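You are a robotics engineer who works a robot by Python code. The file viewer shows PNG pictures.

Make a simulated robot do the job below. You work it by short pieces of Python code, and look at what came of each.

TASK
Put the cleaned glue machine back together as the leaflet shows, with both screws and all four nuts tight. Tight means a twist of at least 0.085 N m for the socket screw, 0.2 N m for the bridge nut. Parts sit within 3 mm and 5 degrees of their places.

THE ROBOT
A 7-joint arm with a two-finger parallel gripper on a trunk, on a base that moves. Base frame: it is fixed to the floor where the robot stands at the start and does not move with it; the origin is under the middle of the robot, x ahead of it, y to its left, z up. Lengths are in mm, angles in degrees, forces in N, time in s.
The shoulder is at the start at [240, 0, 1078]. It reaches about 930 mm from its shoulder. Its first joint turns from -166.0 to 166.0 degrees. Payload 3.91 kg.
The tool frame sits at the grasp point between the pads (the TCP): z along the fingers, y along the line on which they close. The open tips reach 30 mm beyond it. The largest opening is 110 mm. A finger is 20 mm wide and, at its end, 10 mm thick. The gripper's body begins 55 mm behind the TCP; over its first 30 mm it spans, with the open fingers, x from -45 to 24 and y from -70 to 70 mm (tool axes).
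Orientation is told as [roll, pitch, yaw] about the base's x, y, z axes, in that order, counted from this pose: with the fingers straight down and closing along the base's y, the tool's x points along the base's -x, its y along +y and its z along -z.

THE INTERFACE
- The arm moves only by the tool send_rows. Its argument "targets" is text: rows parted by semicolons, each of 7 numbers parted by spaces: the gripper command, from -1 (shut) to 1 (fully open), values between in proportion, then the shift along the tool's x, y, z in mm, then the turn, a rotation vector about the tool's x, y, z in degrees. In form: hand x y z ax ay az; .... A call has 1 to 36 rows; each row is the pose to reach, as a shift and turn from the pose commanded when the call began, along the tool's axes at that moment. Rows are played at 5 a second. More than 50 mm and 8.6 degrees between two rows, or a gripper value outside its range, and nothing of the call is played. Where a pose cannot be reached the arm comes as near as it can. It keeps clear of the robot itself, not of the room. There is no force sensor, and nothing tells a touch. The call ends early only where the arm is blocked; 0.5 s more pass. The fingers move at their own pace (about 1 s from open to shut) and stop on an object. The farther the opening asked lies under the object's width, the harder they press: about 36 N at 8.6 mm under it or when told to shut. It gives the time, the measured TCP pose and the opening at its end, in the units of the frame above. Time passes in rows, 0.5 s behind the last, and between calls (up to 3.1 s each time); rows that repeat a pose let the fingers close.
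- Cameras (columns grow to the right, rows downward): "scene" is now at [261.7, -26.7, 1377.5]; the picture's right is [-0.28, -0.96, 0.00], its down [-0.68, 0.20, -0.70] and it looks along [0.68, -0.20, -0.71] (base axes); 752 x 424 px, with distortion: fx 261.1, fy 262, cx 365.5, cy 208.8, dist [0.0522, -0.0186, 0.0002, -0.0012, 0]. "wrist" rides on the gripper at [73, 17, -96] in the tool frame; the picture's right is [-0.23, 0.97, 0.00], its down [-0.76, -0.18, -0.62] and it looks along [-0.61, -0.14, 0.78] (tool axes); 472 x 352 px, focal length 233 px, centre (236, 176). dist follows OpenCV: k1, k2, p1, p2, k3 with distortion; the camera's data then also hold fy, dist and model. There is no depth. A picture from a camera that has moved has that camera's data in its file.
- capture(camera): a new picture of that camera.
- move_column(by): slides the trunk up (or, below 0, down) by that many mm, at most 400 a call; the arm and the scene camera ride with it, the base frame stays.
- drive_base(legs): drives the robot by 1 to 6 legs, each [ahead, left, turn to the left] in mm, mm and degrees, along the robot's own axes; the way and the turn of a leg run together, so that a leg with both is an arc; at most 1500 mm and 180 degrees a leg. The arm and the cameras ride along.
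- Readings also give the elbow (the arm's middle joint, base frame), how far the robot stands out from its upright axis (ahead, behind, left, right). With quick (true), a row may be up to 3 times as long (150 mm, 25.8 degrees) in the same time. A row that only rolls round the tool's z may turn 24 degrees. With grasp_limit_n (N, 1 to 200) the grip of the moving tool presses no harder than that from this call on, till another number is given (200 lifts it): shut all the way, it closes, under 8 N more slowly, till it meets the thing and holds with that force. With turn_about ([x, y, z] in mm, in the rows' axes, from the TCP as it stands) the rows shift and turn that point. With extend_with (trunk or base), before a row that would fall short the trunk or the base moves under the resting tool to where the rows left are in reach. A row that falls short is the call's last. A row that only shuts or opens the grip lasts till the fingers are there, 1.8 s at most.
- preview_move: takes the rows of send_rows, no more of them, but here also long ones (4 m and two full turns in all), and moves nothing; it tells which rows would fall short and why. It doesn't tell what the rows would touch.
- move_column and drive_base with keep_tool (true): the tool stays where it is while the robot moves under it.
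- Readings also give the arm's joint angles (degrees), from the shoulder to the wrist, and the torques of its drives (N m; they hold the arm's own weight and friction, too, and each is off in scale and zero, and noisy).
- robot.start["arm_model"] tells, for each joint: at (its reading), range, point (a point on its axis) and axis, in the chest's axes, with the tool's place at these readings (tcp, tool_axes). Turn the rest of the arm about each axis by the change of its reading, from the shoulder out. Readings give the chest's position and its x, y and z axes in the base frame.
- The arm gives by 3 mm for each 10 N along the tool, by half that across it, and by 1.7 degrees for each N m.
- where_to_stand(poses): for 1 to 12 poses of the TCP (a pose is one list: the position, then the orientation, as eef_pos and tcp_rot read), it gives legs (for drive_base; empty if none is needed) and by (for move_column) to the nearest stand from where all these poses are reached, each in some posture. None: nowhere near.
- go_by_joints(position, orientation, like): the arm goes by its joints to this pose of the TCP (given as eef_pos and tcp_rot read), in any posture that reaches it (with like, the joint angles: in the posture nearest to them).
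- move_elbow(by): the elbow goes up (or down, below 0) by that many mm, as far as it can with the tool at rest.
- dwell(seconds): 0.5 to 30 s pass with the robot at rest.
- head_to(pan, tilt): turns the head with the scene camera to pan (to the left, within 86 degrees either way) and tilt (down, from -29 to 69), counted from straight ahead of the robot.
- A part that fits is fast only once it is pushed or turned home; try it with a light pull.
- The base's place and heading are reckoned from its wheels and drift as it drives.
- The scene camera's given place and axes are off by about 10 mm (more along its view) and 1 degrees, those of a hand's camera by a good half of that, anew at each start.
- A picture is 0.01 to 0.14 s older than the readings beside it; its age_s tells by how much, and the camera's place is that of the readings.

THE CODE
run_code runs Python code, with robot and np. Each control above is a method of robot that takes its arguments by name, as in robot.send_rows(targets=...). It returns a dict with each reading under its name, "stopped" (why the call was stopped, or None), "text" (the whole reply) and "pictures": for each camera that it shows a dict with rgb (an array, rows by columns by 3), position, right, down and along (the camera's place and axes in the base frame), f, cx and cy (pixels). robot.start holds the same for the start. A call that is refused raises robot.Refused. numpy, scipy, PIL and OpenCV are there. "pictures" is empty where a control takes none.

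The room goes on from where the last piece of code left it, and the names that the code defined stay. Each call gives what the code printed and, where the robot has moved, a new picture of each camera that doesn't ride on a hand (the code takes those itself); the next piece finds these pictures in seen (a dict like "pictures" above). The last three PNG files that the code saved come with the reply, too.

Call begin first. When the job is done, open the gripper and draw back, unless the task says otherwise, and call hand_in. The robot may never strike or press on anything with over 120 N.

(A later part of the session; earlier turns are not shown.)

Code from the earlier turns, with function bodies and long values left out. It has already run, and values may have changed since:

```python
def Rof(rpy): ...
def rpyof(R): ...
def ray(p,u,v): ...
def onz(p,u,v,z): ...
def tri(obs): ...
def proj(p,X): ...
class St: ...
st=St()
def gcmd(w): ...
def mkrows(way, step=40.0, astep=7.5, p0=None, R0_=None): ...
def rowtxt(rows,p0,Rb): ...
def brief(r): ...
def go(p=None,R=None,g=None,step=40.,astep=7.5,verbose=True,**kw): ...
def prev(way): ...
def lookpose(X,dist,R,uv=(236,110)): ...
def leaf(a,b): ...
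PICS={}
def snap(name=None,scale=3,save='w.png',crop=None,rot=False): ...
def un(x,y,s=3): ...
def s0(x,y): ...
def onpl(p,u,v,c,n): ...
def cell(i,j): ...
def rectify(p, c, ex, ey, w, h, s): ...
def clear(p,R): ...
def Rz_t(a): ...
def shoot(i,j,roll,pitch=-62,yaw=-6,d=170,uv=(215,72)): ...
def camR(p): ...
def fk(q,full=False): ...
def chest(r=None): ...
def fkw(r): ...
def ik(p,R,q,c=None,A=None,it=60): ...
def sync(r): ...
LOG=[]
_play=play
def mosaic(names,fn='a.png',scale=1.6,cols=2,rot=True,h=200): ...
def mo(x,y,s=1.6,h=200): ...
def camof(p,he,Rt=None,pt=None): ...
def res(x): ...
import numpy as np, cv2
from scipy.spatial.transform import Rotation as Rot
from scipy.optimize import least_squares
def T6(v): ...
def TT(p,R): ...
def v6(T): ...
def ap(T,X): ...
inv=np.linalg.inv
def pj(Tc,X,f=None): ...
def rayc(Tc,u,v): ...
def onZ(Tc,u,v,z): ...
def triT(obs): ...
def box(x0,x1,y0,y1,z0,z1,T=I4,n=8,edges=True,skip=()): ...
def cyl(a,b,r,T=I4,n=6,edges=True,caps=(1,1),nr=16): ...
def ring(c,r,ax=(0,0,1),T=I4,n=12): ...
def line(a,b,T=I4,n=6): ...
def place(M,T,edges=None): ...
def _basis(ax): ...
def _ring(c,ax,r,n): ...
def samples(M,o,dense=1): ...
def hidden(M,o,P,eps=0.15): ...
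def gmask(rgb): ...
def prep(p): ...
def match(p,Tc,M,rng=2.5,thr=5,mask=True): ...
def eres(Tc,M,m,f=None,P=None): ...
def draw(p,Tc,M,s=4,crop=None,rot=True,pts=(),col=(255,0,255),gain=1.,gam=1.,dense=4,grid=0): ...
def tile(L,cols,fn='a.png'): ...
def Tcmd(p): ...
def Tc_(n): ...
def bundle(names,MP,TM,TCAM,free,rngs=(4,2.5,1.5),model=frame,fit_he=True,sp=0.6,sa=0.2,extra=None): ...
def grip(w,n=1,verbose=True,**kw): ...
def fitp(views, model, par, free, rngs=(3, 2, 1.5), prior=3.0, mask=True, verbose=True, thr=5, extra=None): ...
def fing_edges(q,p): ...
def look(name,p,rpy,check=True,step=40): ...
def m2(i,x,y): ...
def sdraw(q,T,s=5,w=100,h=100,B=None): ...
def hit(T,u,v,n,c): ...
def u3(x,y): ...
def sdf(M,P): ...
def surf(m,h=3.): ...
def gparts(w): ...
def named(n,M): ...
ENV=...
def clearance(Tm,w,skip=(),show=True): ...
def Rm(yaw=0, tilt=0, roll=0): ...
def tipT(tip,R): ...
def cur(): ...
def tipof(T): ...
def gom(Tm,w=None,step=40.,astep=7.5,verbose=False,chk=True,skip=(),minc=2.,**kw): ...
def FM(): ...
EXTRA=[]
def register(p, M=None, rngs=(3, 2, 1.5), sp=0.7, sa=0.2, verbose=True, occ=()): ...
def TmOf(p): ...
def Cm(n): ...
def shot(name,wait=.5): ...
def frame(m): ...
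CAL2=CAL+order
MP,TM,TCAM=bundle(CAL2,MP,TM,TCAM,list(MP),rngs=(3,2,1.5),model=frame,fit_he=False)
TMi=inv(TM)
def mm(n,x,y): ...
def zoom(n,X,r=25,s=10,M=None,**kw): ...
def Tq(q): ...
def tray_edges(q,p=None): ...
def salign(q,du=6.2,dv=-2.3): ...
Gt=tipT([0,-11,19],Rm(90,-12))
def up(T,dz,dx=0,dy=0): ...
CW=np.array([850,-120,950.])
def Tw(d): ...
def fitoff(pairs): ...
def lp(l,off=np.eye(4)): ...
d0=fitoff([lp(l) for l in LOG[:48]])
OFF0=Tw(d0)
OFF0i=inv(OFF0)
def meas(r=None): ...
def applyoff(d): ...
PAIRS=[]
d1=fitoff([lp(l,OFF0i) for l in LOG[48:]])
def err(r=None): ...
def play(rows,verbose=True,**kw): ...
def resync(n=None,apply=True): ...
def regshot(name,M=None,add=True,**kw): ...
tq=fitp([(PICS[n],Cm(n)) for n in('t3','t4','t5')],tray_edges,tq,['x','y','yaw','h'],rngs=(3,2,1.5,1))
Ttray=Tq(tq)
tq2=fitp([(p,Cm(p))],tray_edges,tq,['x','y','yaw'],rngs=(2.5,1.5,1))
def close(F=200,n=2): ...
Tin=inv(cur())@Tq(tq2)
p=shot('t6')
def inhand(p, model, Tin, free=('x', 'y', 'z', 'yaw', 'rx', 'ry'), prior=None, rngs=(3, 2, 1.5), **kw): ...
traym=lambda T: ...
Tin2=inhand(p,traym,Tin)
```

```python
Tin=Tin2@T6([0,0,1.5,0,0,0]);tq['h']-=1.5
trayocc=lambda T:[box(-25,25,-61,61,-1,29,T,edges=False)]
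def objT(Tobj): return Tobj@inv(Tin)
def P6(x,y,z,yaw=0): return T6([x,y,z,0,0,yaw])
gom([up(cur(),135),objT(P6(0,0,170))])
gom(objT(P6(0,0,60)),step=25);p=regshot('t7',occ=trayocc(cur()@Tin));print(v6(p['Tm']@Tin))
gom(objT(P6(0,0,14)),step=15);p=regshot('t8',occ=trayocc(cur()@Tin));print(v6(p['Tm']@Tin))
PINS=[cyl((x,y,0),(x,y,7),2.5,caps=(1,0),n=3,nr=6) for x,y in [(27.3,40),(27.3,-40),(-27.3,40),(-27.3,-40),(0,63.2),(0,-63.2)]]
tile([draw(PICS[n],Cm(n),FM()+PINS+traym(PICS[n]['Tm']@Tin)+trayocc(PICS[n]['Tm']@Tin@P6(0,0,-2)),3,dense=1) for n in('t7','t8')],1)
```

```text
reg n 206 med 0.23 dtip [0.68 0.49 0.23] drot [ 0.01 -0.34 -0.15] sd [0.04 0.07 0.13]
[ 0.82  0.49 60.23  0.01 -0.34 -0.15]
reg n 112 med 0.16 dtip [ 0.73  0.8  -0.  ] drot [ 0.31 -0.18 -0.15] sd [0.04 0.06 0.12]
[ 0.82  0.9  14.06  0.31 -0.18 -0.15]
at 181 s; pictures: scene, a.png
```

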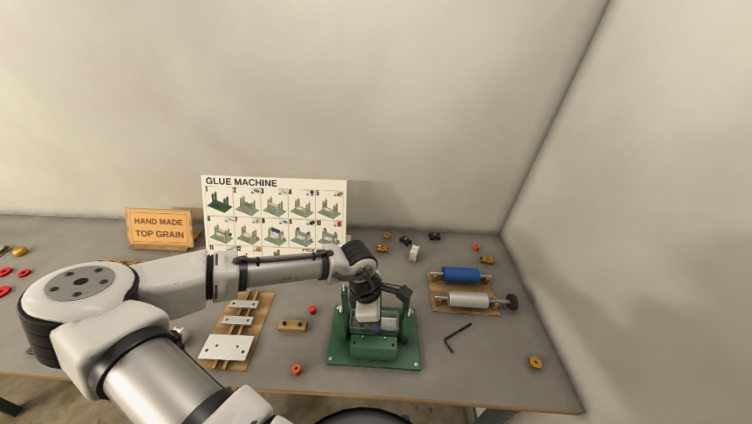

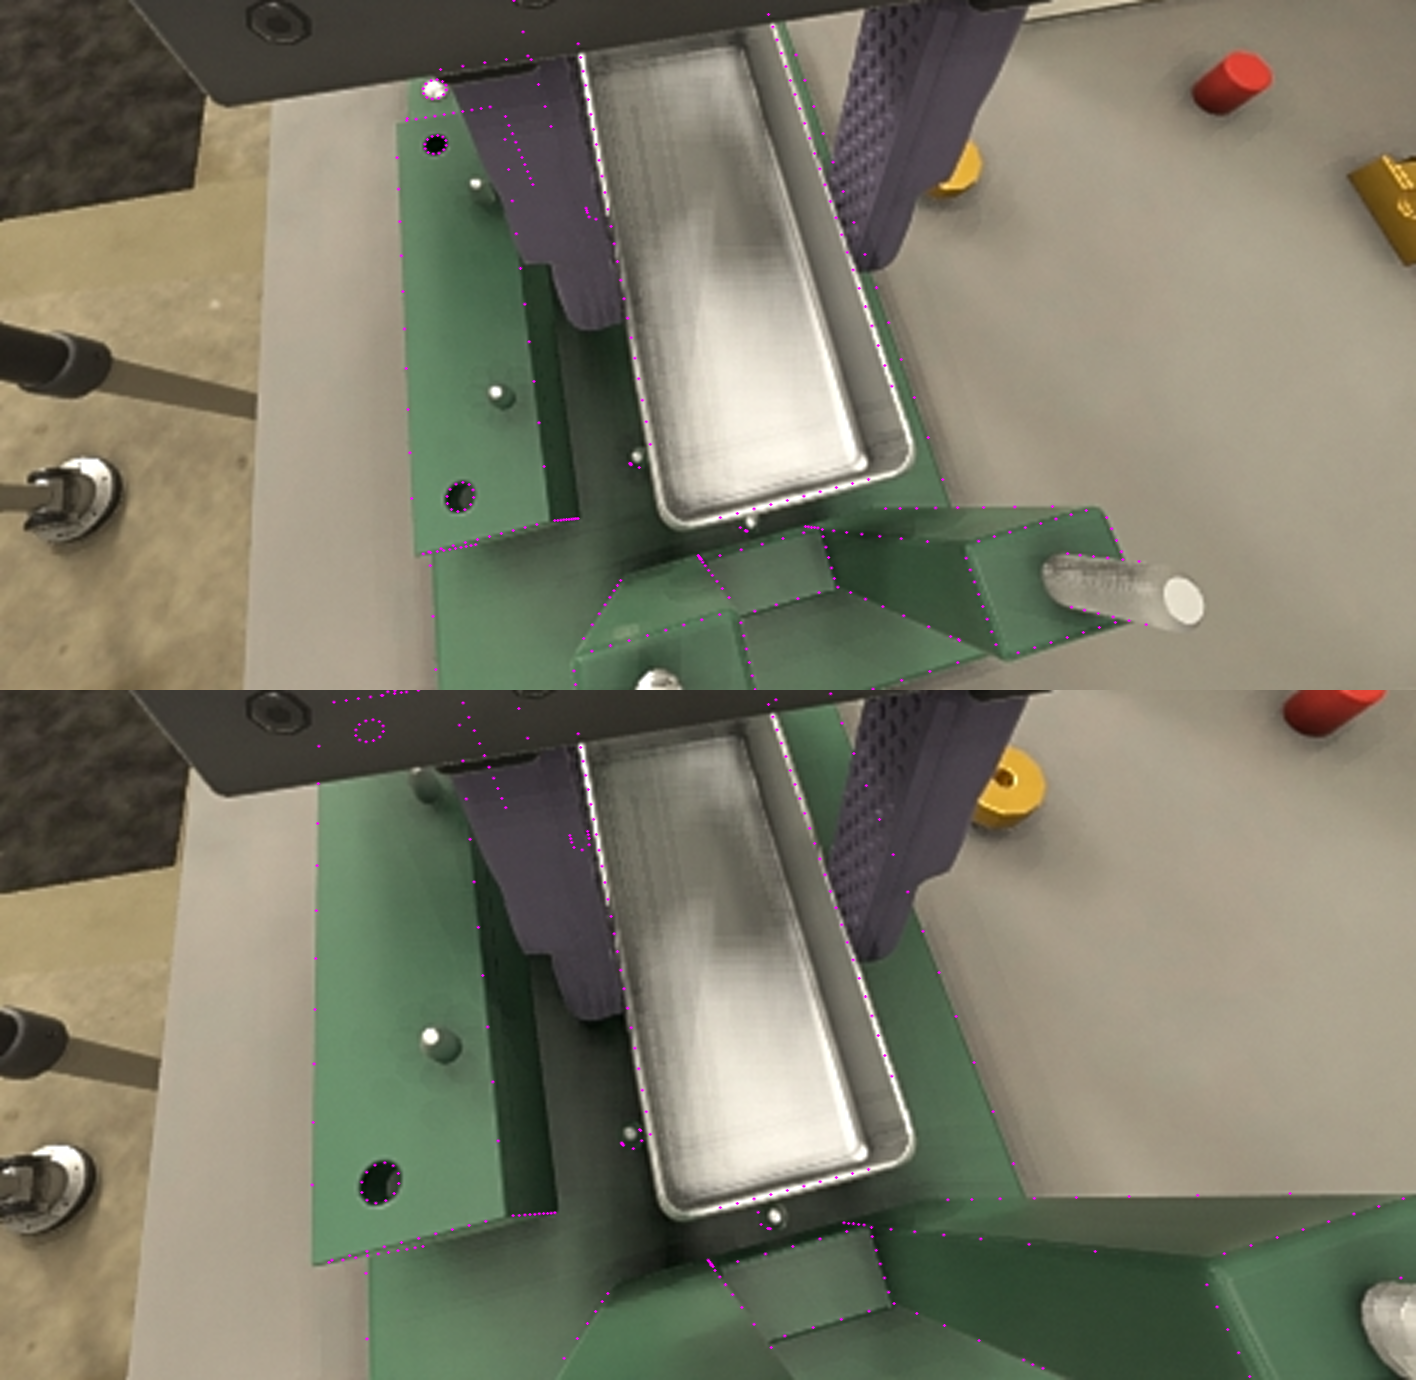

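```python
gom(objT(P6(-.8,-.75,9,.1)),step=10);p=regshot('t9',occ=trayocc(cur()@Tin));print(v6(p['Tm']@Tin))
gom(objT(P6(-.8,-.75,3,.1)),step=3);p=regshot('t10',occ=trayocc(cur()@Tin));print(v6(p['Tm']@Tin));Ti=inhand(p,traym,Tin)
gom(objT(P6(-.8,-.75,0,.1)),step=3);p=regshot('t11',occ=trayocc(cur()@Tin));print(v6(p['Tm']@Tin));Ti=inhand(p,traym,Tin)
for l in LOG[-4:]: print(l[5])
tile([draw(PICS[n],Cm(n),FM()+PINS+traym(PICS[n]['Tm']@Tin)+trayocc(PICS[n]['Tm']@Tin@P6(0,0,-2)),3,dense=1) for n in('t11',)],1)
```

```text
reg n 115 med 0.14 dtip [0.61 0.44 0.43] drot [ 0.28 -0.21 -0.23] sd [0.04 0.05 0.11]
[-0.08 -0.22  9.49  0.28 -0.21 -0.13]
reg n 106 med 0.22 dtip [0.49 1.27 0.49] drot [ 0.18 -0.34 -0.18] sd [0.04 0.06 0.12]
[-0.16  0.57  3.52  0.18 -0.34 -0.08]
n 49 med 0.20 x=0.13(0.23) y=0.07(0.17) z=-0.13(0.28) yaw=0.00(0.10) rx=0.23(0.34) ry=0.03(0.47)
reg n 102 med 0.19 dtip [0.52 1.2  1.85] drot [ 0.22 -0.3  -0.2 ] sd [0.04 0.06 0.12]
[-0.14  0.52  1.89  0.22 -0.3  -0.1 ]
n 51 med 0.17 x=0.16(0.23) y=0.06(0.17) z=-0.11(0.28) yaw=-0.05(0.10) rx=0.23(0.34) ry=0.03(0.47)
[-0.96, 10.24, -9.18, 0.91, -0.38, 0.31, -0.01]
[-0.45, 10.3, -9.22, 1.1, -0.16, 0.49, 0.02]
[-0.79, 9.87, -8.88, 0.62, -0.3, 0.3, 0.09]
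[-0.38, 9.46, -6.65, 1.02, -0.31, -0.12, 0.07]
at 184 s; pictures: scene, a.png
```

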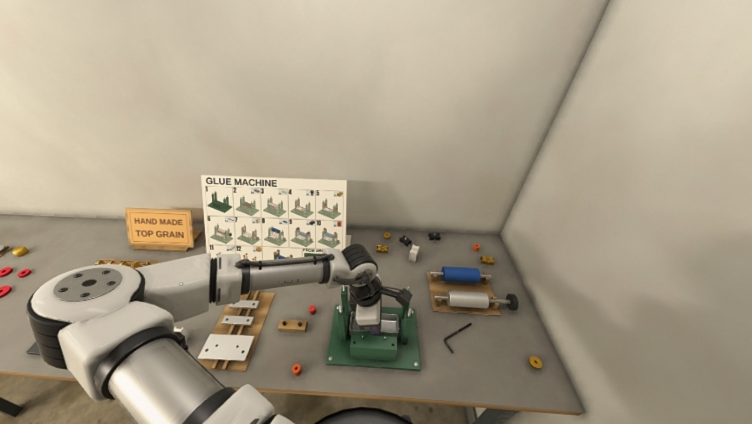

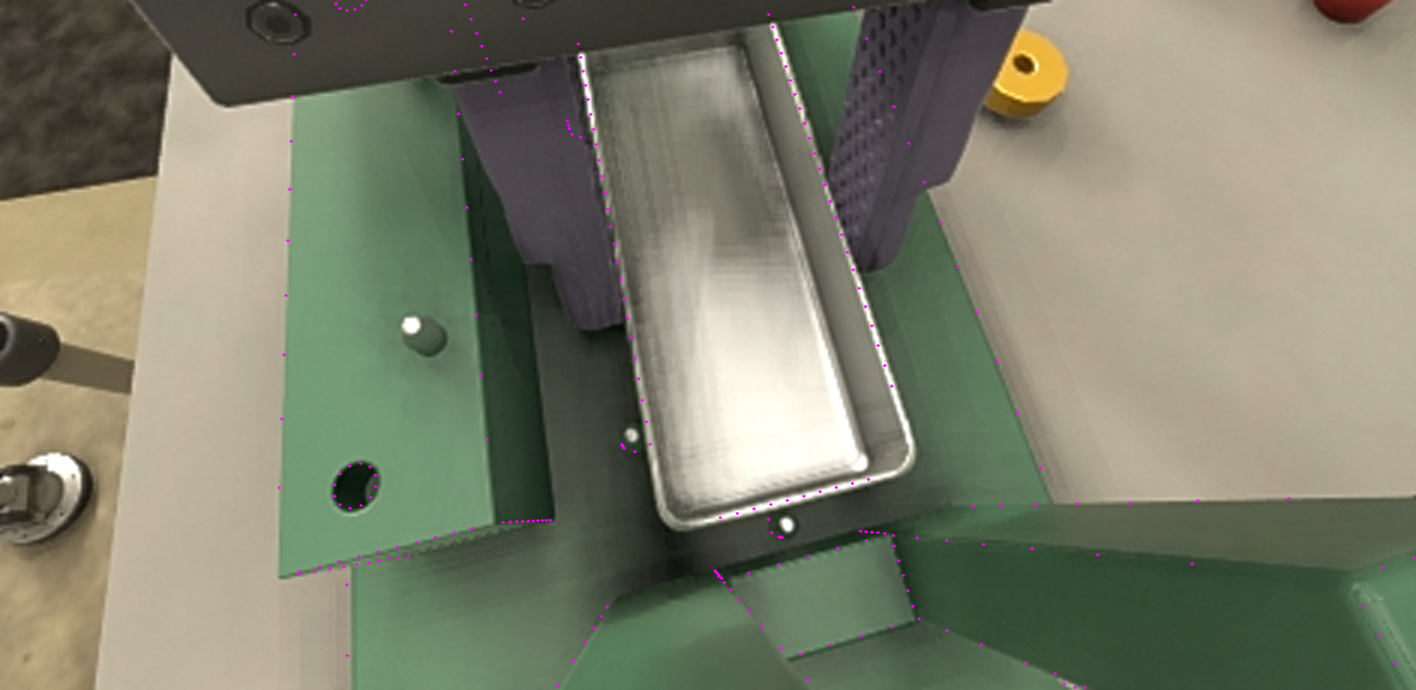

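```python
gom(up(cur(),1.3));grip(54,2,grasp_limit_n=200)
gom(up(cur(),150),step=25,minc=1)
gom(tipT([0,0,180],Rm(60)));regshot('t12',occ=trayocc(np.eye(4)))
gom(tipT([-10,0,180],Rm(0)),w=110);regshot('t13',occ=trayocc(np.eye(4)))
tq3=fitp([(PICS[n],Cm(n)) for n in('t12','t13')],tray_edges,dict(tq,x=0,y=0,z=0,yaw=0,h=30,rx=0,ry=0),['x','y','yaw','h','rx','ry'],rngs=(3,2,1.5,1))
tile([zoom(n,[0,0,20],(110,75),4,None) for n in('t12','t13')],2);resync(apply=False)
ENV['table']=named('table',[box(-138,378,-443,1500,-40,-10)]);ENV['tray']=named('tray',[box(-24,24,-60,60,0,30)])
EXTRA+= [box(-25,25,-61,61,-1,30.5,edges=False)]
```

```text
open 53.8 err [1.31 0.82 0.66]
reg n 307 med 0.17 dtip [ 0.43  0.78 -0.48] drot [ 0.05 -0.04  0.09] sd [0.1  0.14 0.15]
reg n 361 med 0.14 dtip [ 0.89  0.85 -0.65] drot [-0.29 -0.1   0.14] sd [0.12 0.14 0.14]
n 136 med 0.12 x=-0.04(0.26) y=-0.00(0.15) yaw=-0.06(0.12) h=29.87(0.27) rx=0.80(0.40) ry=0.20(0.45)
offset [ 0.54  0.49  0.05 -0.01 -0.13 -0.1 ] 28
at 192 s; pictures: scene, a.png
```

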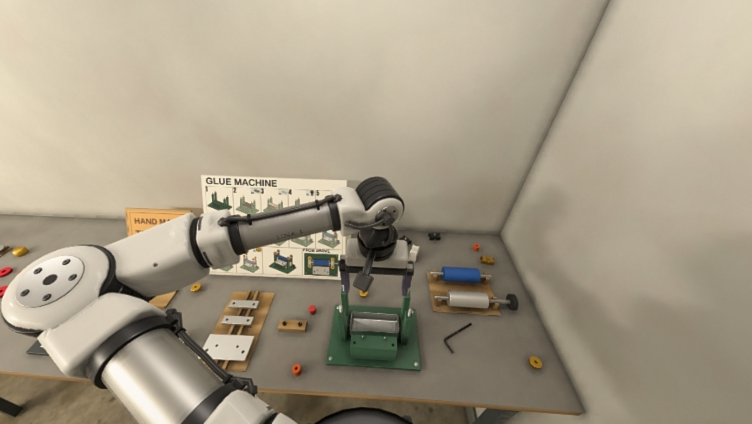

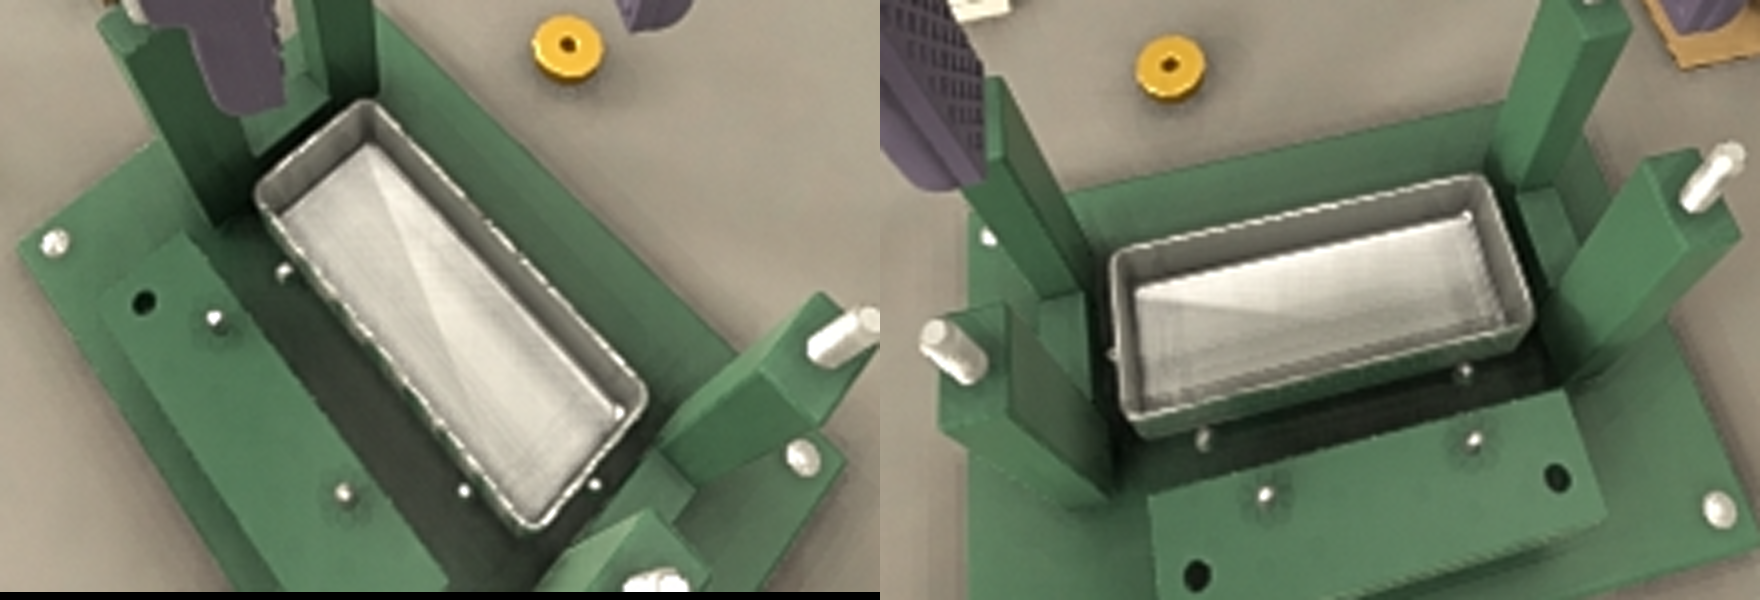

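```python
resync();PAIRS.clear()
gom([tipT([-20,150,180],Rm(0)),tipT([-40,345,90],Rm(0))]);shot('p0')
gom(tipT([-55,345,70],Rm(-90)));shot('p1')
gom(tipT([-55,345,60],Rm(-90,25)));shot('p2')
gom(tipT([-55,345,70],Rm(0)));gom(tipT([-55,345,70],Rm(90)));shot('p3')
tile([zoom(n,[-60,350,5],(115,85),4,grid=20) for n in('p0','p1','p2','p3')],2)
```

```text
offset [ 0.54  0.49  0.05 -0.01 -0.13 -0.1 ] 28
applied [ 0.54  0.49  0.05 -0.01 -0.13 -0.1 ]
at 206 s; pictures: scene, a.png
```

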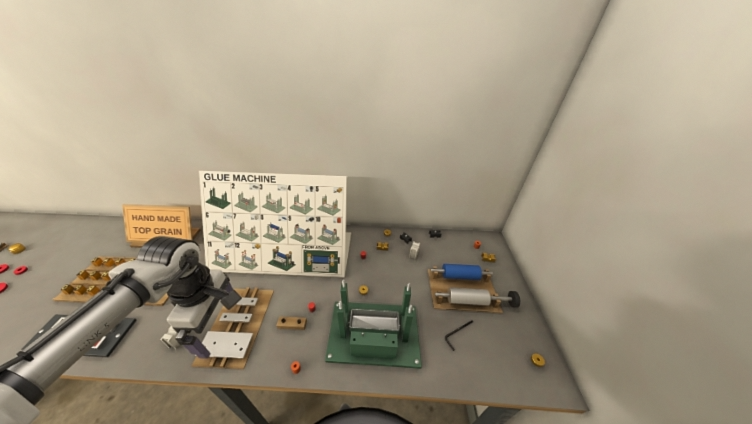

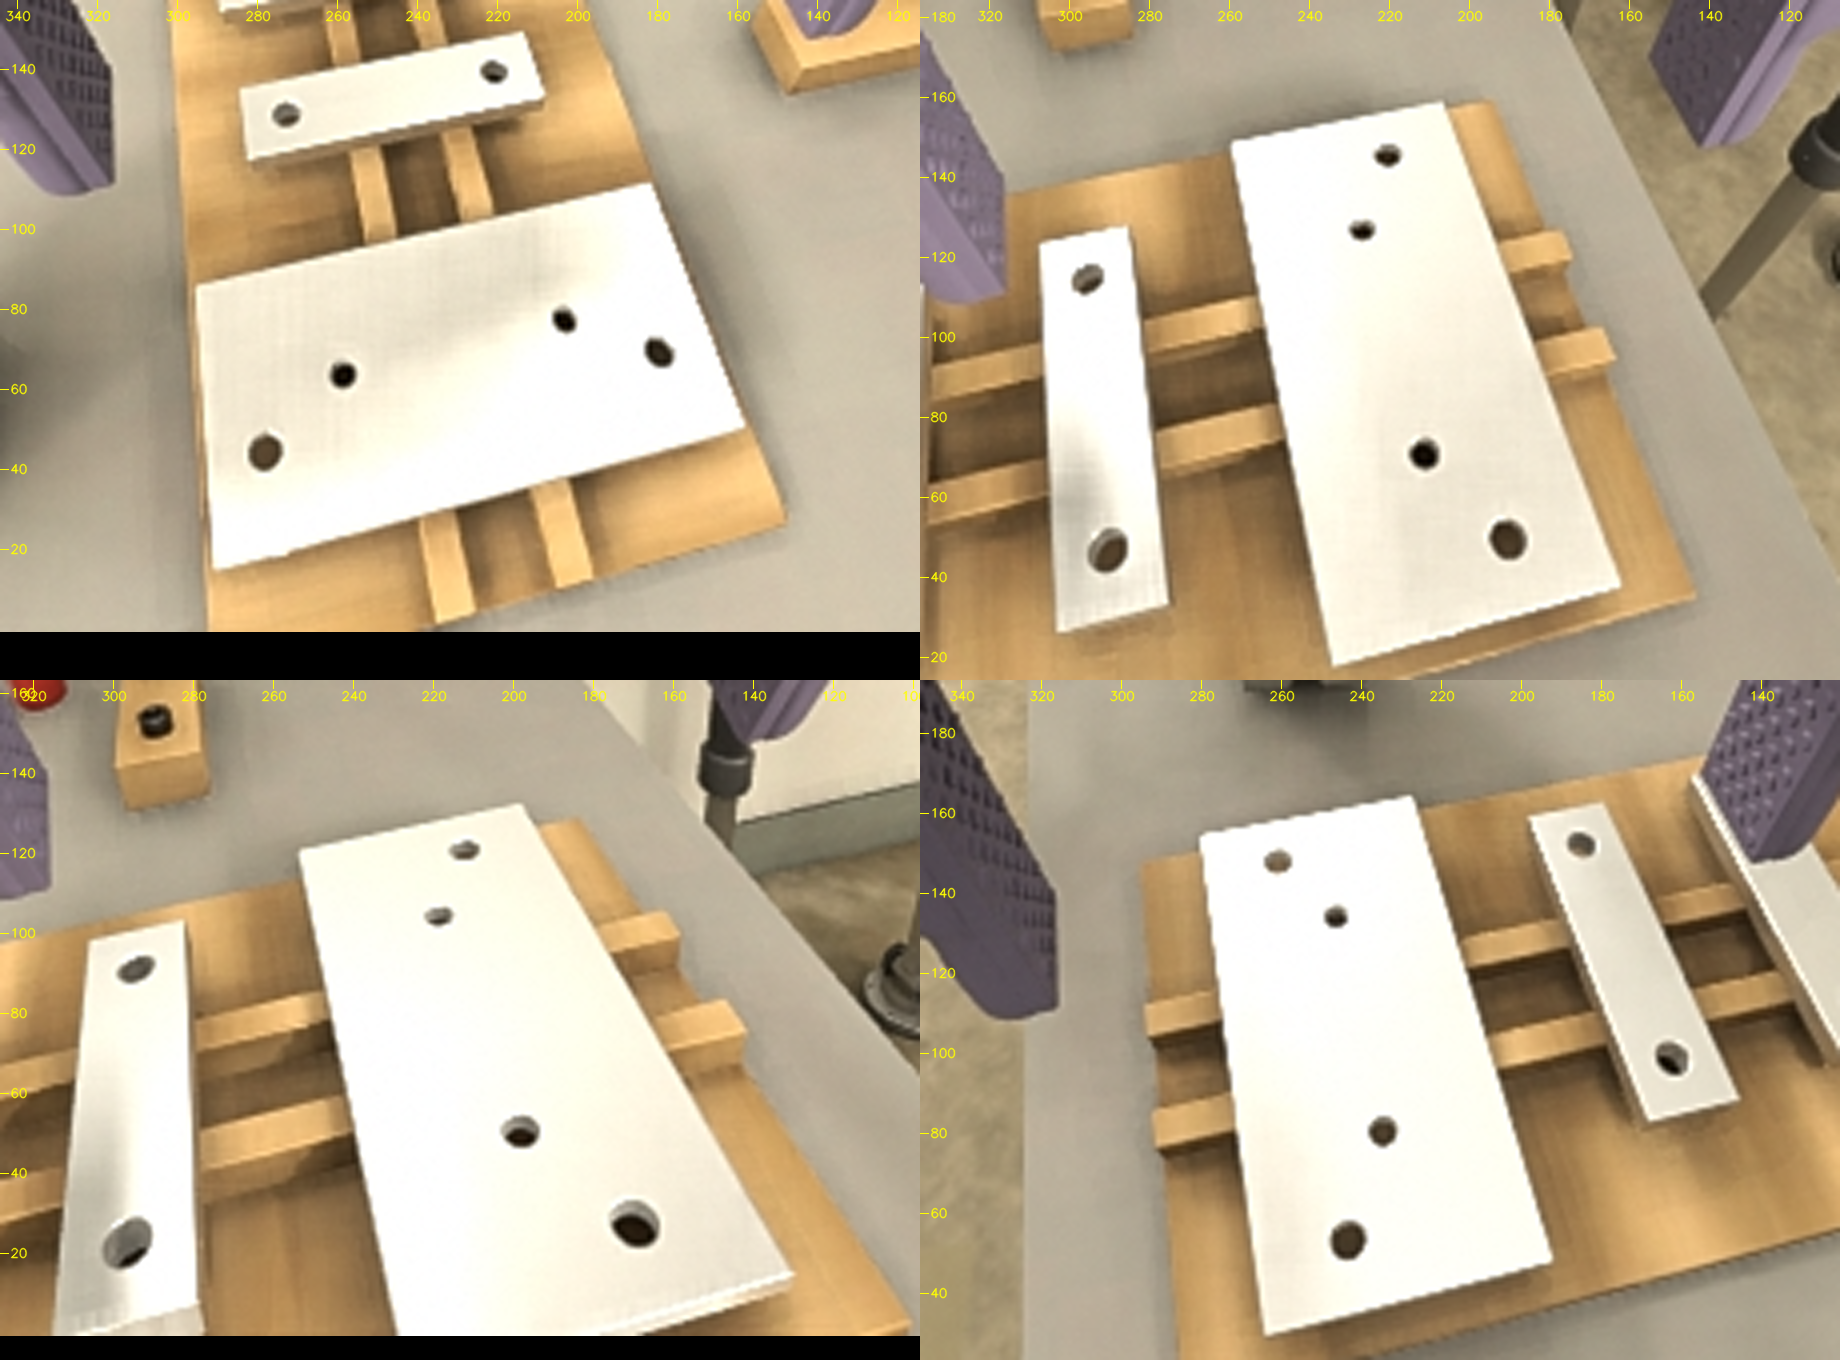

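```python
print(triT([(Cm('p0'),258.5,63.5),(Cm('p1'),211,70.5),(Cm('p3'),246.5,134)]),triT([(Cm('p0'),203,77),(Cm('p1'),226.5,126.5),(Cm('p3'),234.5,80.5)]))
print(triT([(Cm('p0'),278,44),(Cm('p1'),190,49),(Cm('p3'),261,148)]),triT([(Cm('p0'),179.5,69),(Cm('p1'),220,145.5),(Cm('p3'),243.5,53)]))
print('rail L outer',triT([(Cm('p0'),235.5,1.5),(Cm('p1'),163.5,95),(Cm('p2'),142,75),(Cm('p3'),294.3,112.5)]),'rail R outer',triT([(Cm('p0'),196,12.5),(Cm('p1'),176.5,126),(Cm('p2'),162,105),(Cm('p3'),291,77)]))
def plate_m(q,p=None,T=None):
    # origin between the dowel holes, on the top face
    T=Tq(q) if T is None else T
    M=[box(q['x0'],q['x1'],-q['b'],q['b'],-q['t'],0,T,n=14,skip=('z0',))]
    for s in(1,-1): M+=[ring((0,s*q['dy'],0),q['dr'],T=T),ring((q['sx'],s*q['sy'],0),q['sr'],T=T)]
    return M
pq=dict(x=-62.3,y=350.5,z=6,yaw=0,x0=-29,x1=26,b=55.5,t=3,dy=25,dr=2.6,sx=-11,sy=43,sr=3)
PV=[(PICS[n],Cm(n)) for n in('p0','p1','p2','p3')]
tile([zoom(n,[-60,350,5],(115,85),4,plate_m(pq),dense=1) for n in('p0','p1','p2','p3')],2)
```

```text
(array([-63.14, 375.67,   5.4 ]), [0.43, 0.27, 0.3]) (array([-63.12, 325.67,   5.25]), [0.39, 0.26, 0.24])
(array([-74.16, 393.8 ,   5.62]), [0.49, 0.34, 0.26]) (array([-74.25, 307.6 ,   5.47]), [0.41, 0.18, 0.35])
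rail L outer (array([-109.21,  365.69,    1.98]), [0.37, 0.39, 0.42, 0.41]) rail R outer (array([-109.41,  334.61,    1.2 ]), [0.73, 0.46, 0.52, 0.21])
at 206 s; pictures: a.png
```

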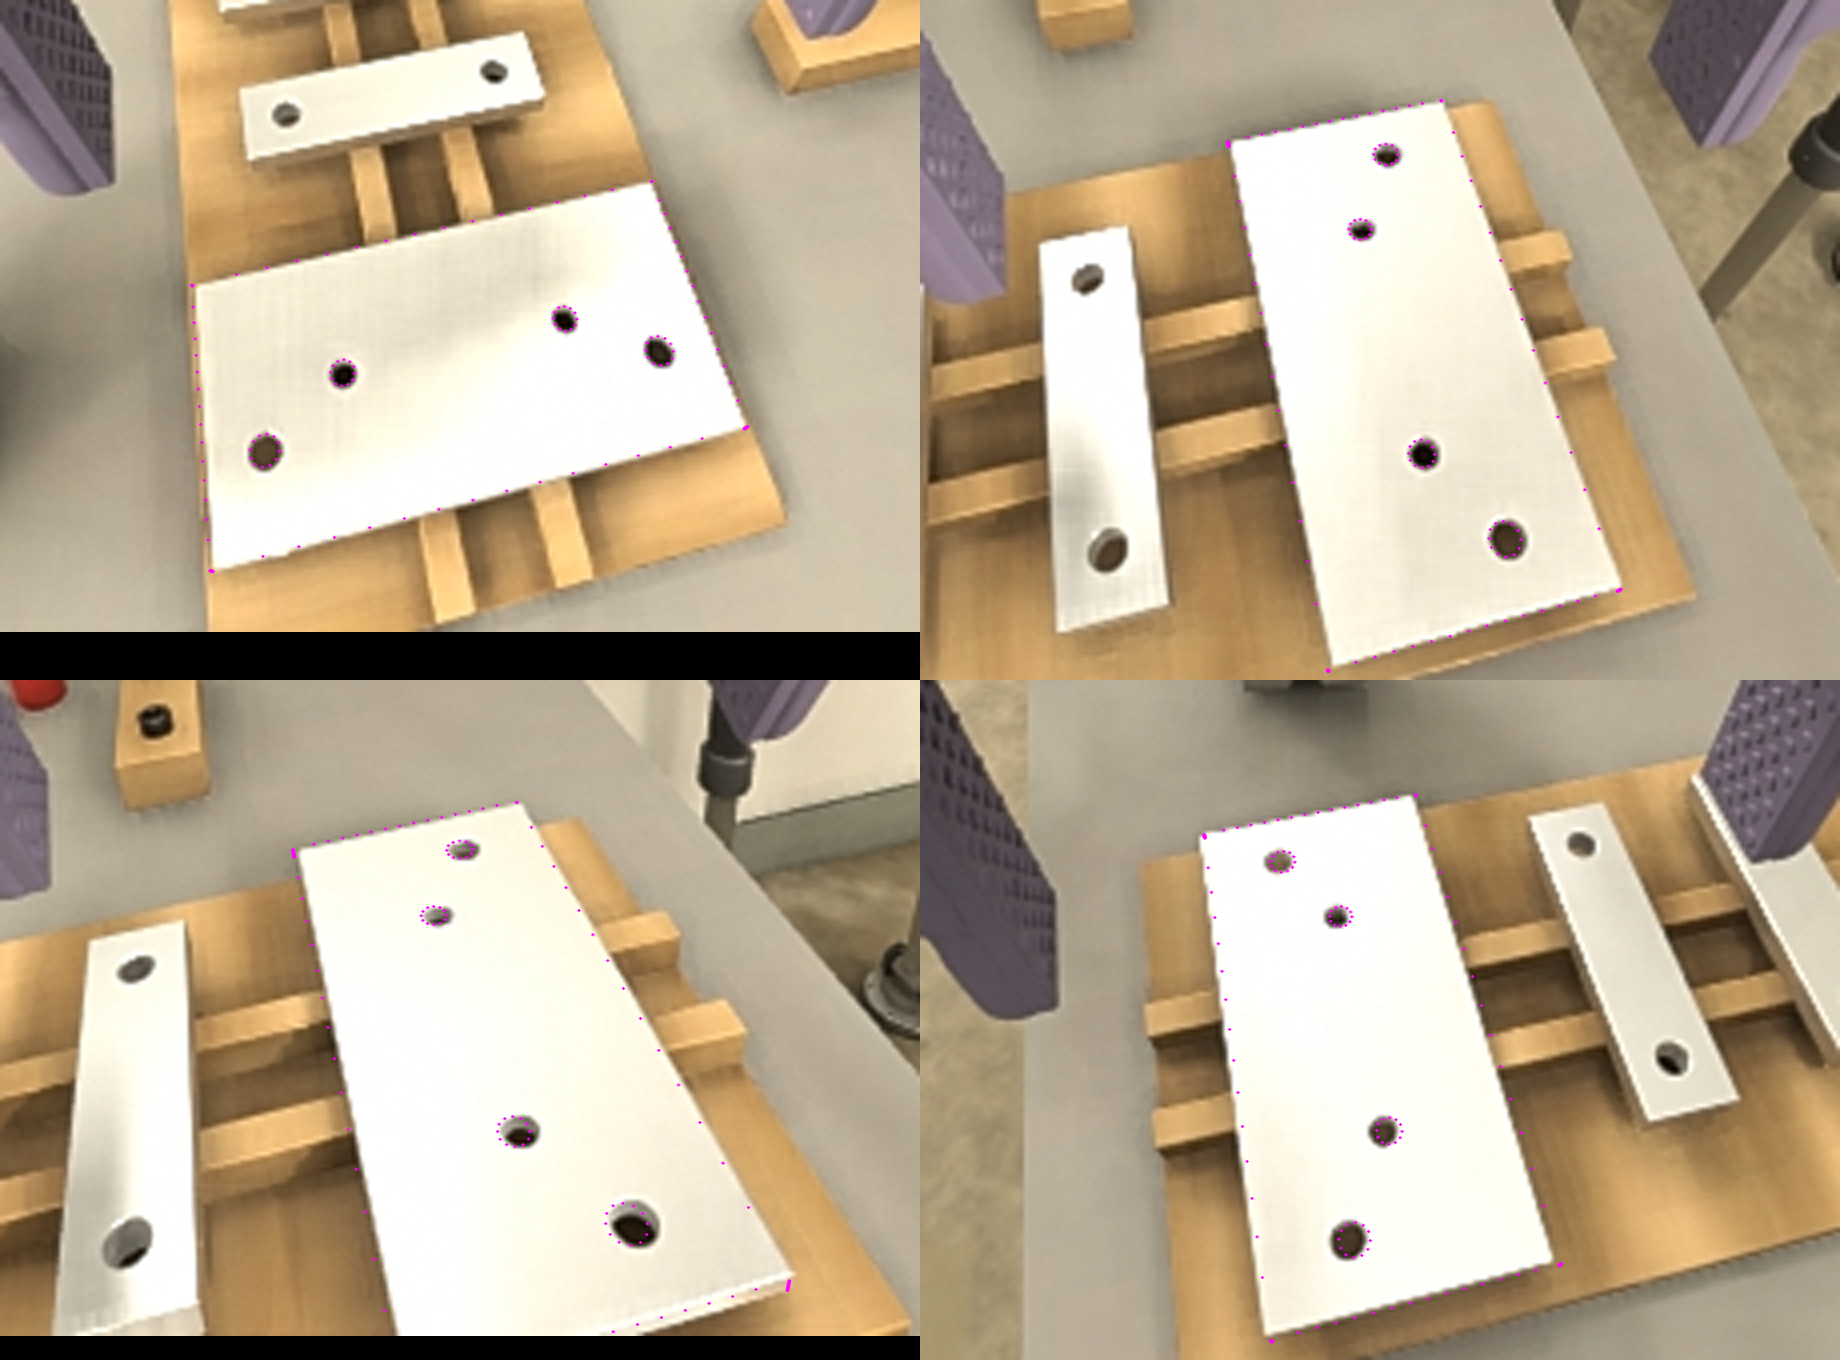

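```python
pq.update(x=-63.1,z=5.3)
pq=fitp(PV,plate_m,pq,['x','y','z','yaw','x0','x1','b','dr','sr','sx','sy'],rngs=(2.5,1.5,1.2))
Tpl=Tq(pq);Gp=tipT([(pq['x0']+pq['x1'])/2,28.5,-7],Rm(90))
gom(up(Tpl@Gp,30),w=68);p=shot('p4');q=fitp([(p,Cm(p))],plate_m,pq,['x','y','yaw'])
gom(Tq(q)@Gp,step=10);p=shot('p5');q=fitp([(p,Cm(p))],plate_m,q,['x','y','z','yaw'])
tile([draw(p,Cm(p),plate_m(q),3,dense=1)],1)
```

```text
n 541 med 0.30 x=-63.13(0.05) y=350.72(0.02) z=5.92(0.05) yaw=0.04(0.03) x0=-28.51(0.06) x1=25.95(0.06) b=54.91(0.03) dr=2.55(0.04) sr=3.13(0.04) sx=-10.97(0.07) sy=42.93(0.05)
n 101 med 0.21 x=-63.70(0.03) y=351.04(0.05) yaw=-0.04(0.05)
n 99 med 0.16 x=-63.78(0.03) y=350.74(0.07) z=7.07(0.11) yaw=-0.15(0.04)
at 210 s; pictures: scene, a.png
```

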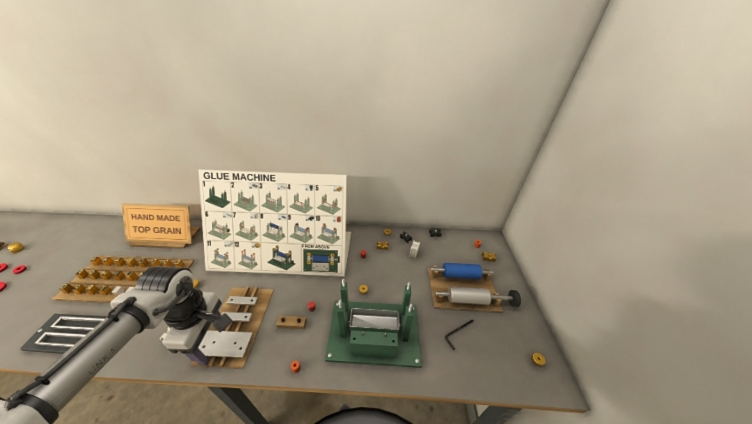

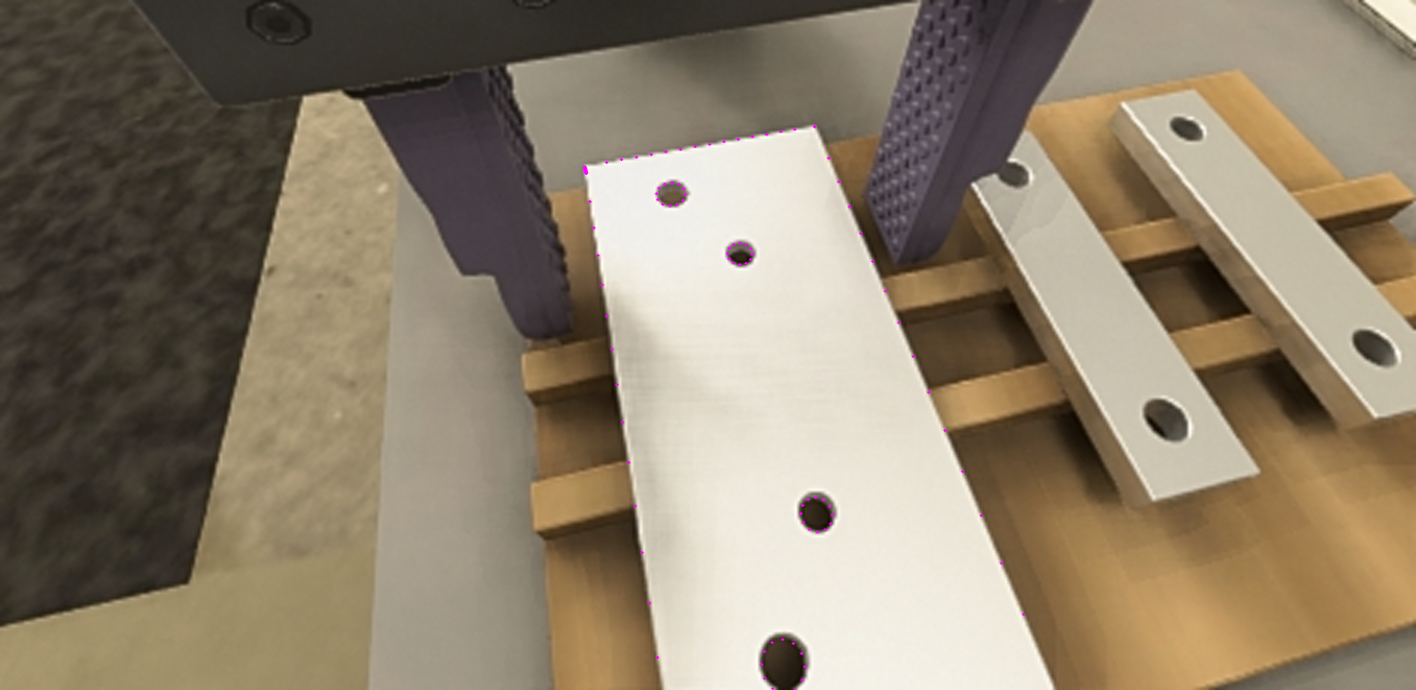

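```python
close(35)
Tin=inv(cur())@Tq(q)
gom(up(cur(),40),step=12);p=shot('p6')
platem=lambda T:plate_m(pq,T=T)
Tin=inhand(p,platem,Tin,prior=dict(x=1,y=1,z=1,yaw=1,rx=1,ry=1));print(v6(cur()@Tin),st.last['opening'])
tile([draw(p,TCAM,platem(Tin),3,dense=1)],1)
```

```text
closed 54.4 err [ 0.08 -0.85 -1.29 -0.28 -0.04  0.15]
n 95 med 0.18 x=-0.15(0.04) y=-0.11(0.08) z=0.03(0.16) yaw=0.24(0.05) rx=0.07(0.17) ry=0.21(0.31)
[-63.93 350.63  47.1    0.07   0.21   0.09] 54.4
at 213 s; pictures: scene, a.png
```

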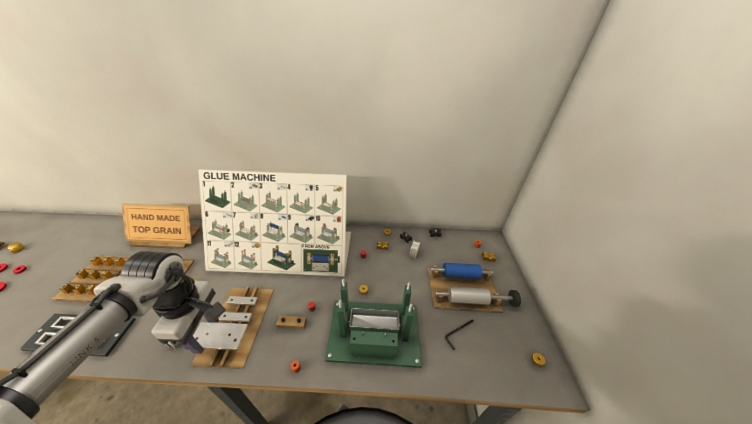

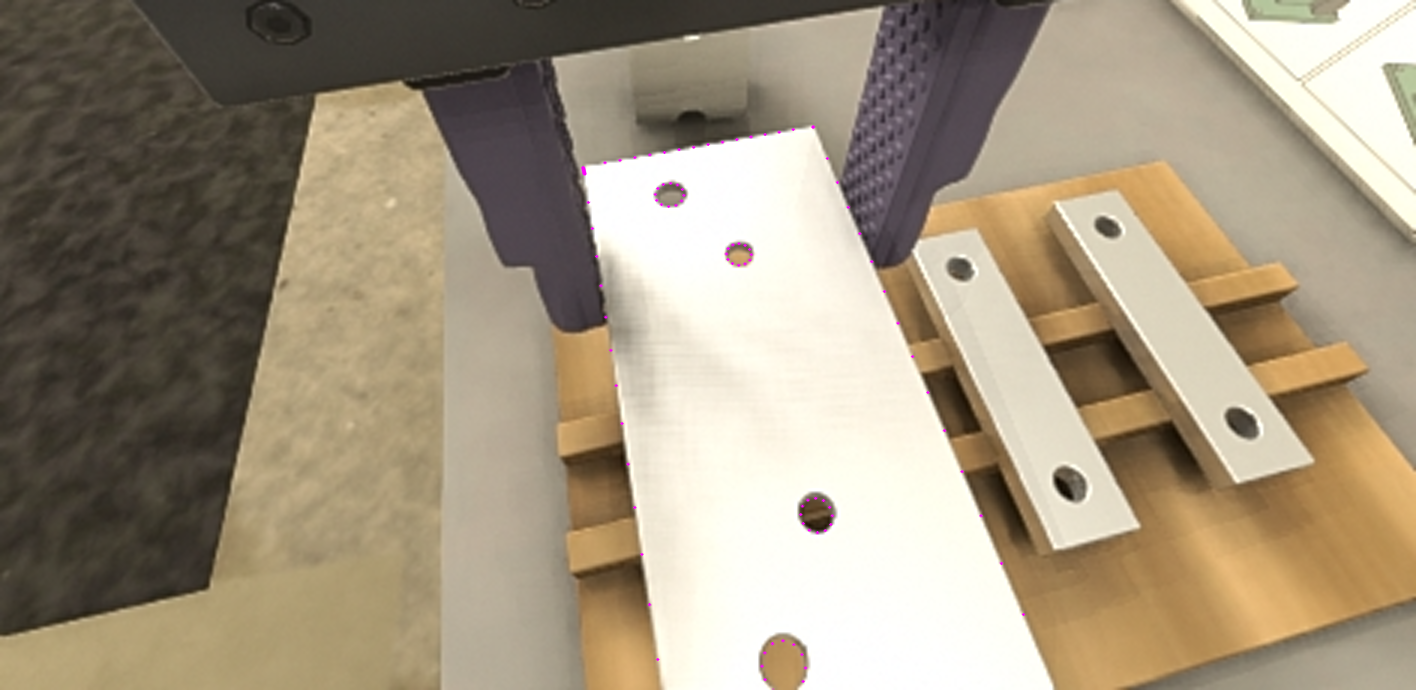

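```python
plocc=lambda T:[box(-30,27.5,-56.5,56.5,-5,.5,T,edges=False)]
gom([up(cur(),125),objT(P6(-53,0,172))])
gom(objT(P6(-53,0,95)),step=25);p=regshot('p7',occ=plocc(cur()@Tin));print(v6(p['Tm']@Tin))
gom(objT(P6(-53,0,72)),step=12);p=regshot('p8',occ=plocc(cur()@Tin));Tin=inhand(p,platem,Tin);print(v6(p['Tm']@Tin))
DOW=[cyl((-53,y,58),(-53,y,64),2.2,caps=(0,1),n=3,nr=10) for y in (25,-25)]
tile([draw(PICS[n],Cm(n),FM()+plocc(PICS[n]['Tm']@Tin),3,dense=1,pts=[(-53,25,65),(-53,-25,65)]) for n in('p7','p8')],1)
```

```text
reg n 29 med 0.06 dtip [-0.37  0.85  0.37] drot [ 0.08 -0.03  0.22] sd [0.43 0.23 0.57]
[-53.26   0.84  95.33   0.08  -0.03   0.22]
reg n 41 med 0.15 dtip [-1.43 -0.05  0.83] drot [-0.07  0.2   0.14] sd [0.35 0.23 0.41]
n 94 med 0.22 x=-0.06(0.04) y=-0.03(0.08) z=-0.14(0.16) yaw=-0.06(0.05) rx=0.08(0.16) ry=0.12(0.28)
[-54.4   -0.07  72.72   0.01   0.32   0.08]
at 219 s; pictures: scene, a.png
```

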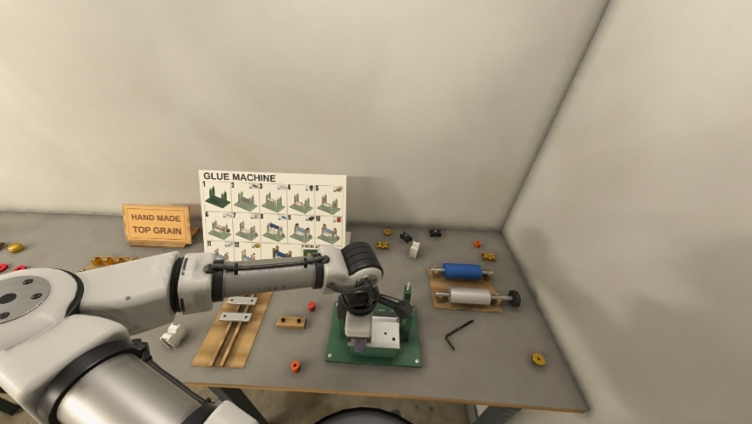

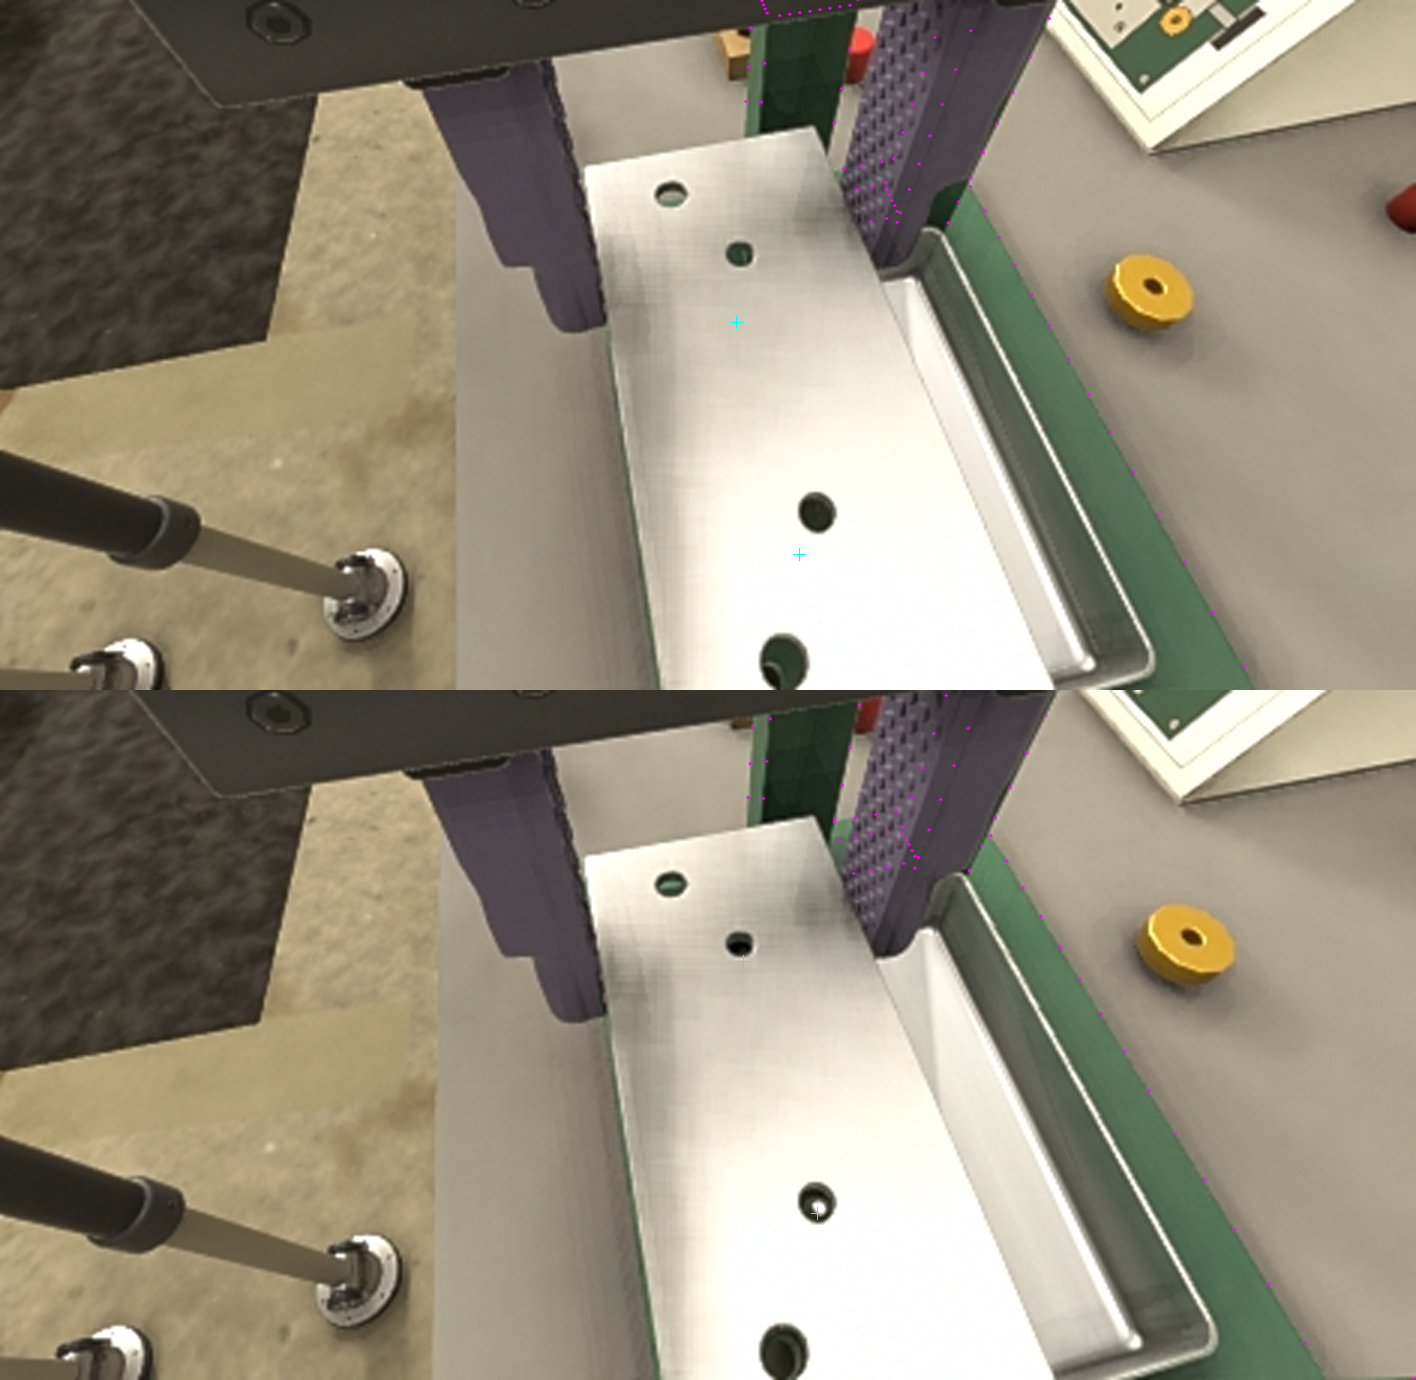

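```python
tb=fitp([(PICS[n],Cm(n)) for n in CAL2+['t7','t8']],lambda q,p:[line((q['xa'],-300,q['z']),(q['xb'],300,q['z']),n=60)]+place(frame(MP),np.eye(4),edges=False),dict(xa=-139,xb=-139,z=-10),['xa','xb','z'],rngs=(4,2,1.5))
TABLE_EDGE=line((tb['xa'],-300,tb['z']),(tb['xb'],300,tb['z']),n=60)
TRAYRIM=tray_edges(dict(tq,x=0,y=0,z=0,yaw=0,h=29.9))
EXTRA[:]=[TABLE_EDGE,box(-25,25,-61,61,-1,29,edges=False)]+TRAYRIM
for n in('p7','p8'):
    p=PICS[n];register(p,occ=plocc(TmOf(p)@Tin));print(v6(p['Tm']@Tin))
tile([zoom('p8',X,16,14,DOW+platem(PICS['p8']['Tm']@Tin)[1:]+[ring((-63.8,-43,58),2.77)],dense=1) for X in [(-53,-25,68),(-53,25,68),(-64,-43,66)]],3)
```

```text
n 437 med 0.11 xa=-138.93(0.12) xb=-139.10(0.14) z=-9.36(0.20)
reg n 68 med 0.11 dtip [-0.42  0.68  0.47] drot [0.04 0.06 0.3 ] sd [0.34 0.18 0.24]
[-53.33   0.65  95.31   0.11   0.19   0.24]
reg n 70 med 0.18 dtip [-1.26  0.15 -0.28] drot [-0.02  0.06  0.21] sd [0.27 0.15 0.21]
[-54.21   0.13  71.59   0.06   0.18   0.15]
at 219 s; pictures: a.png
```

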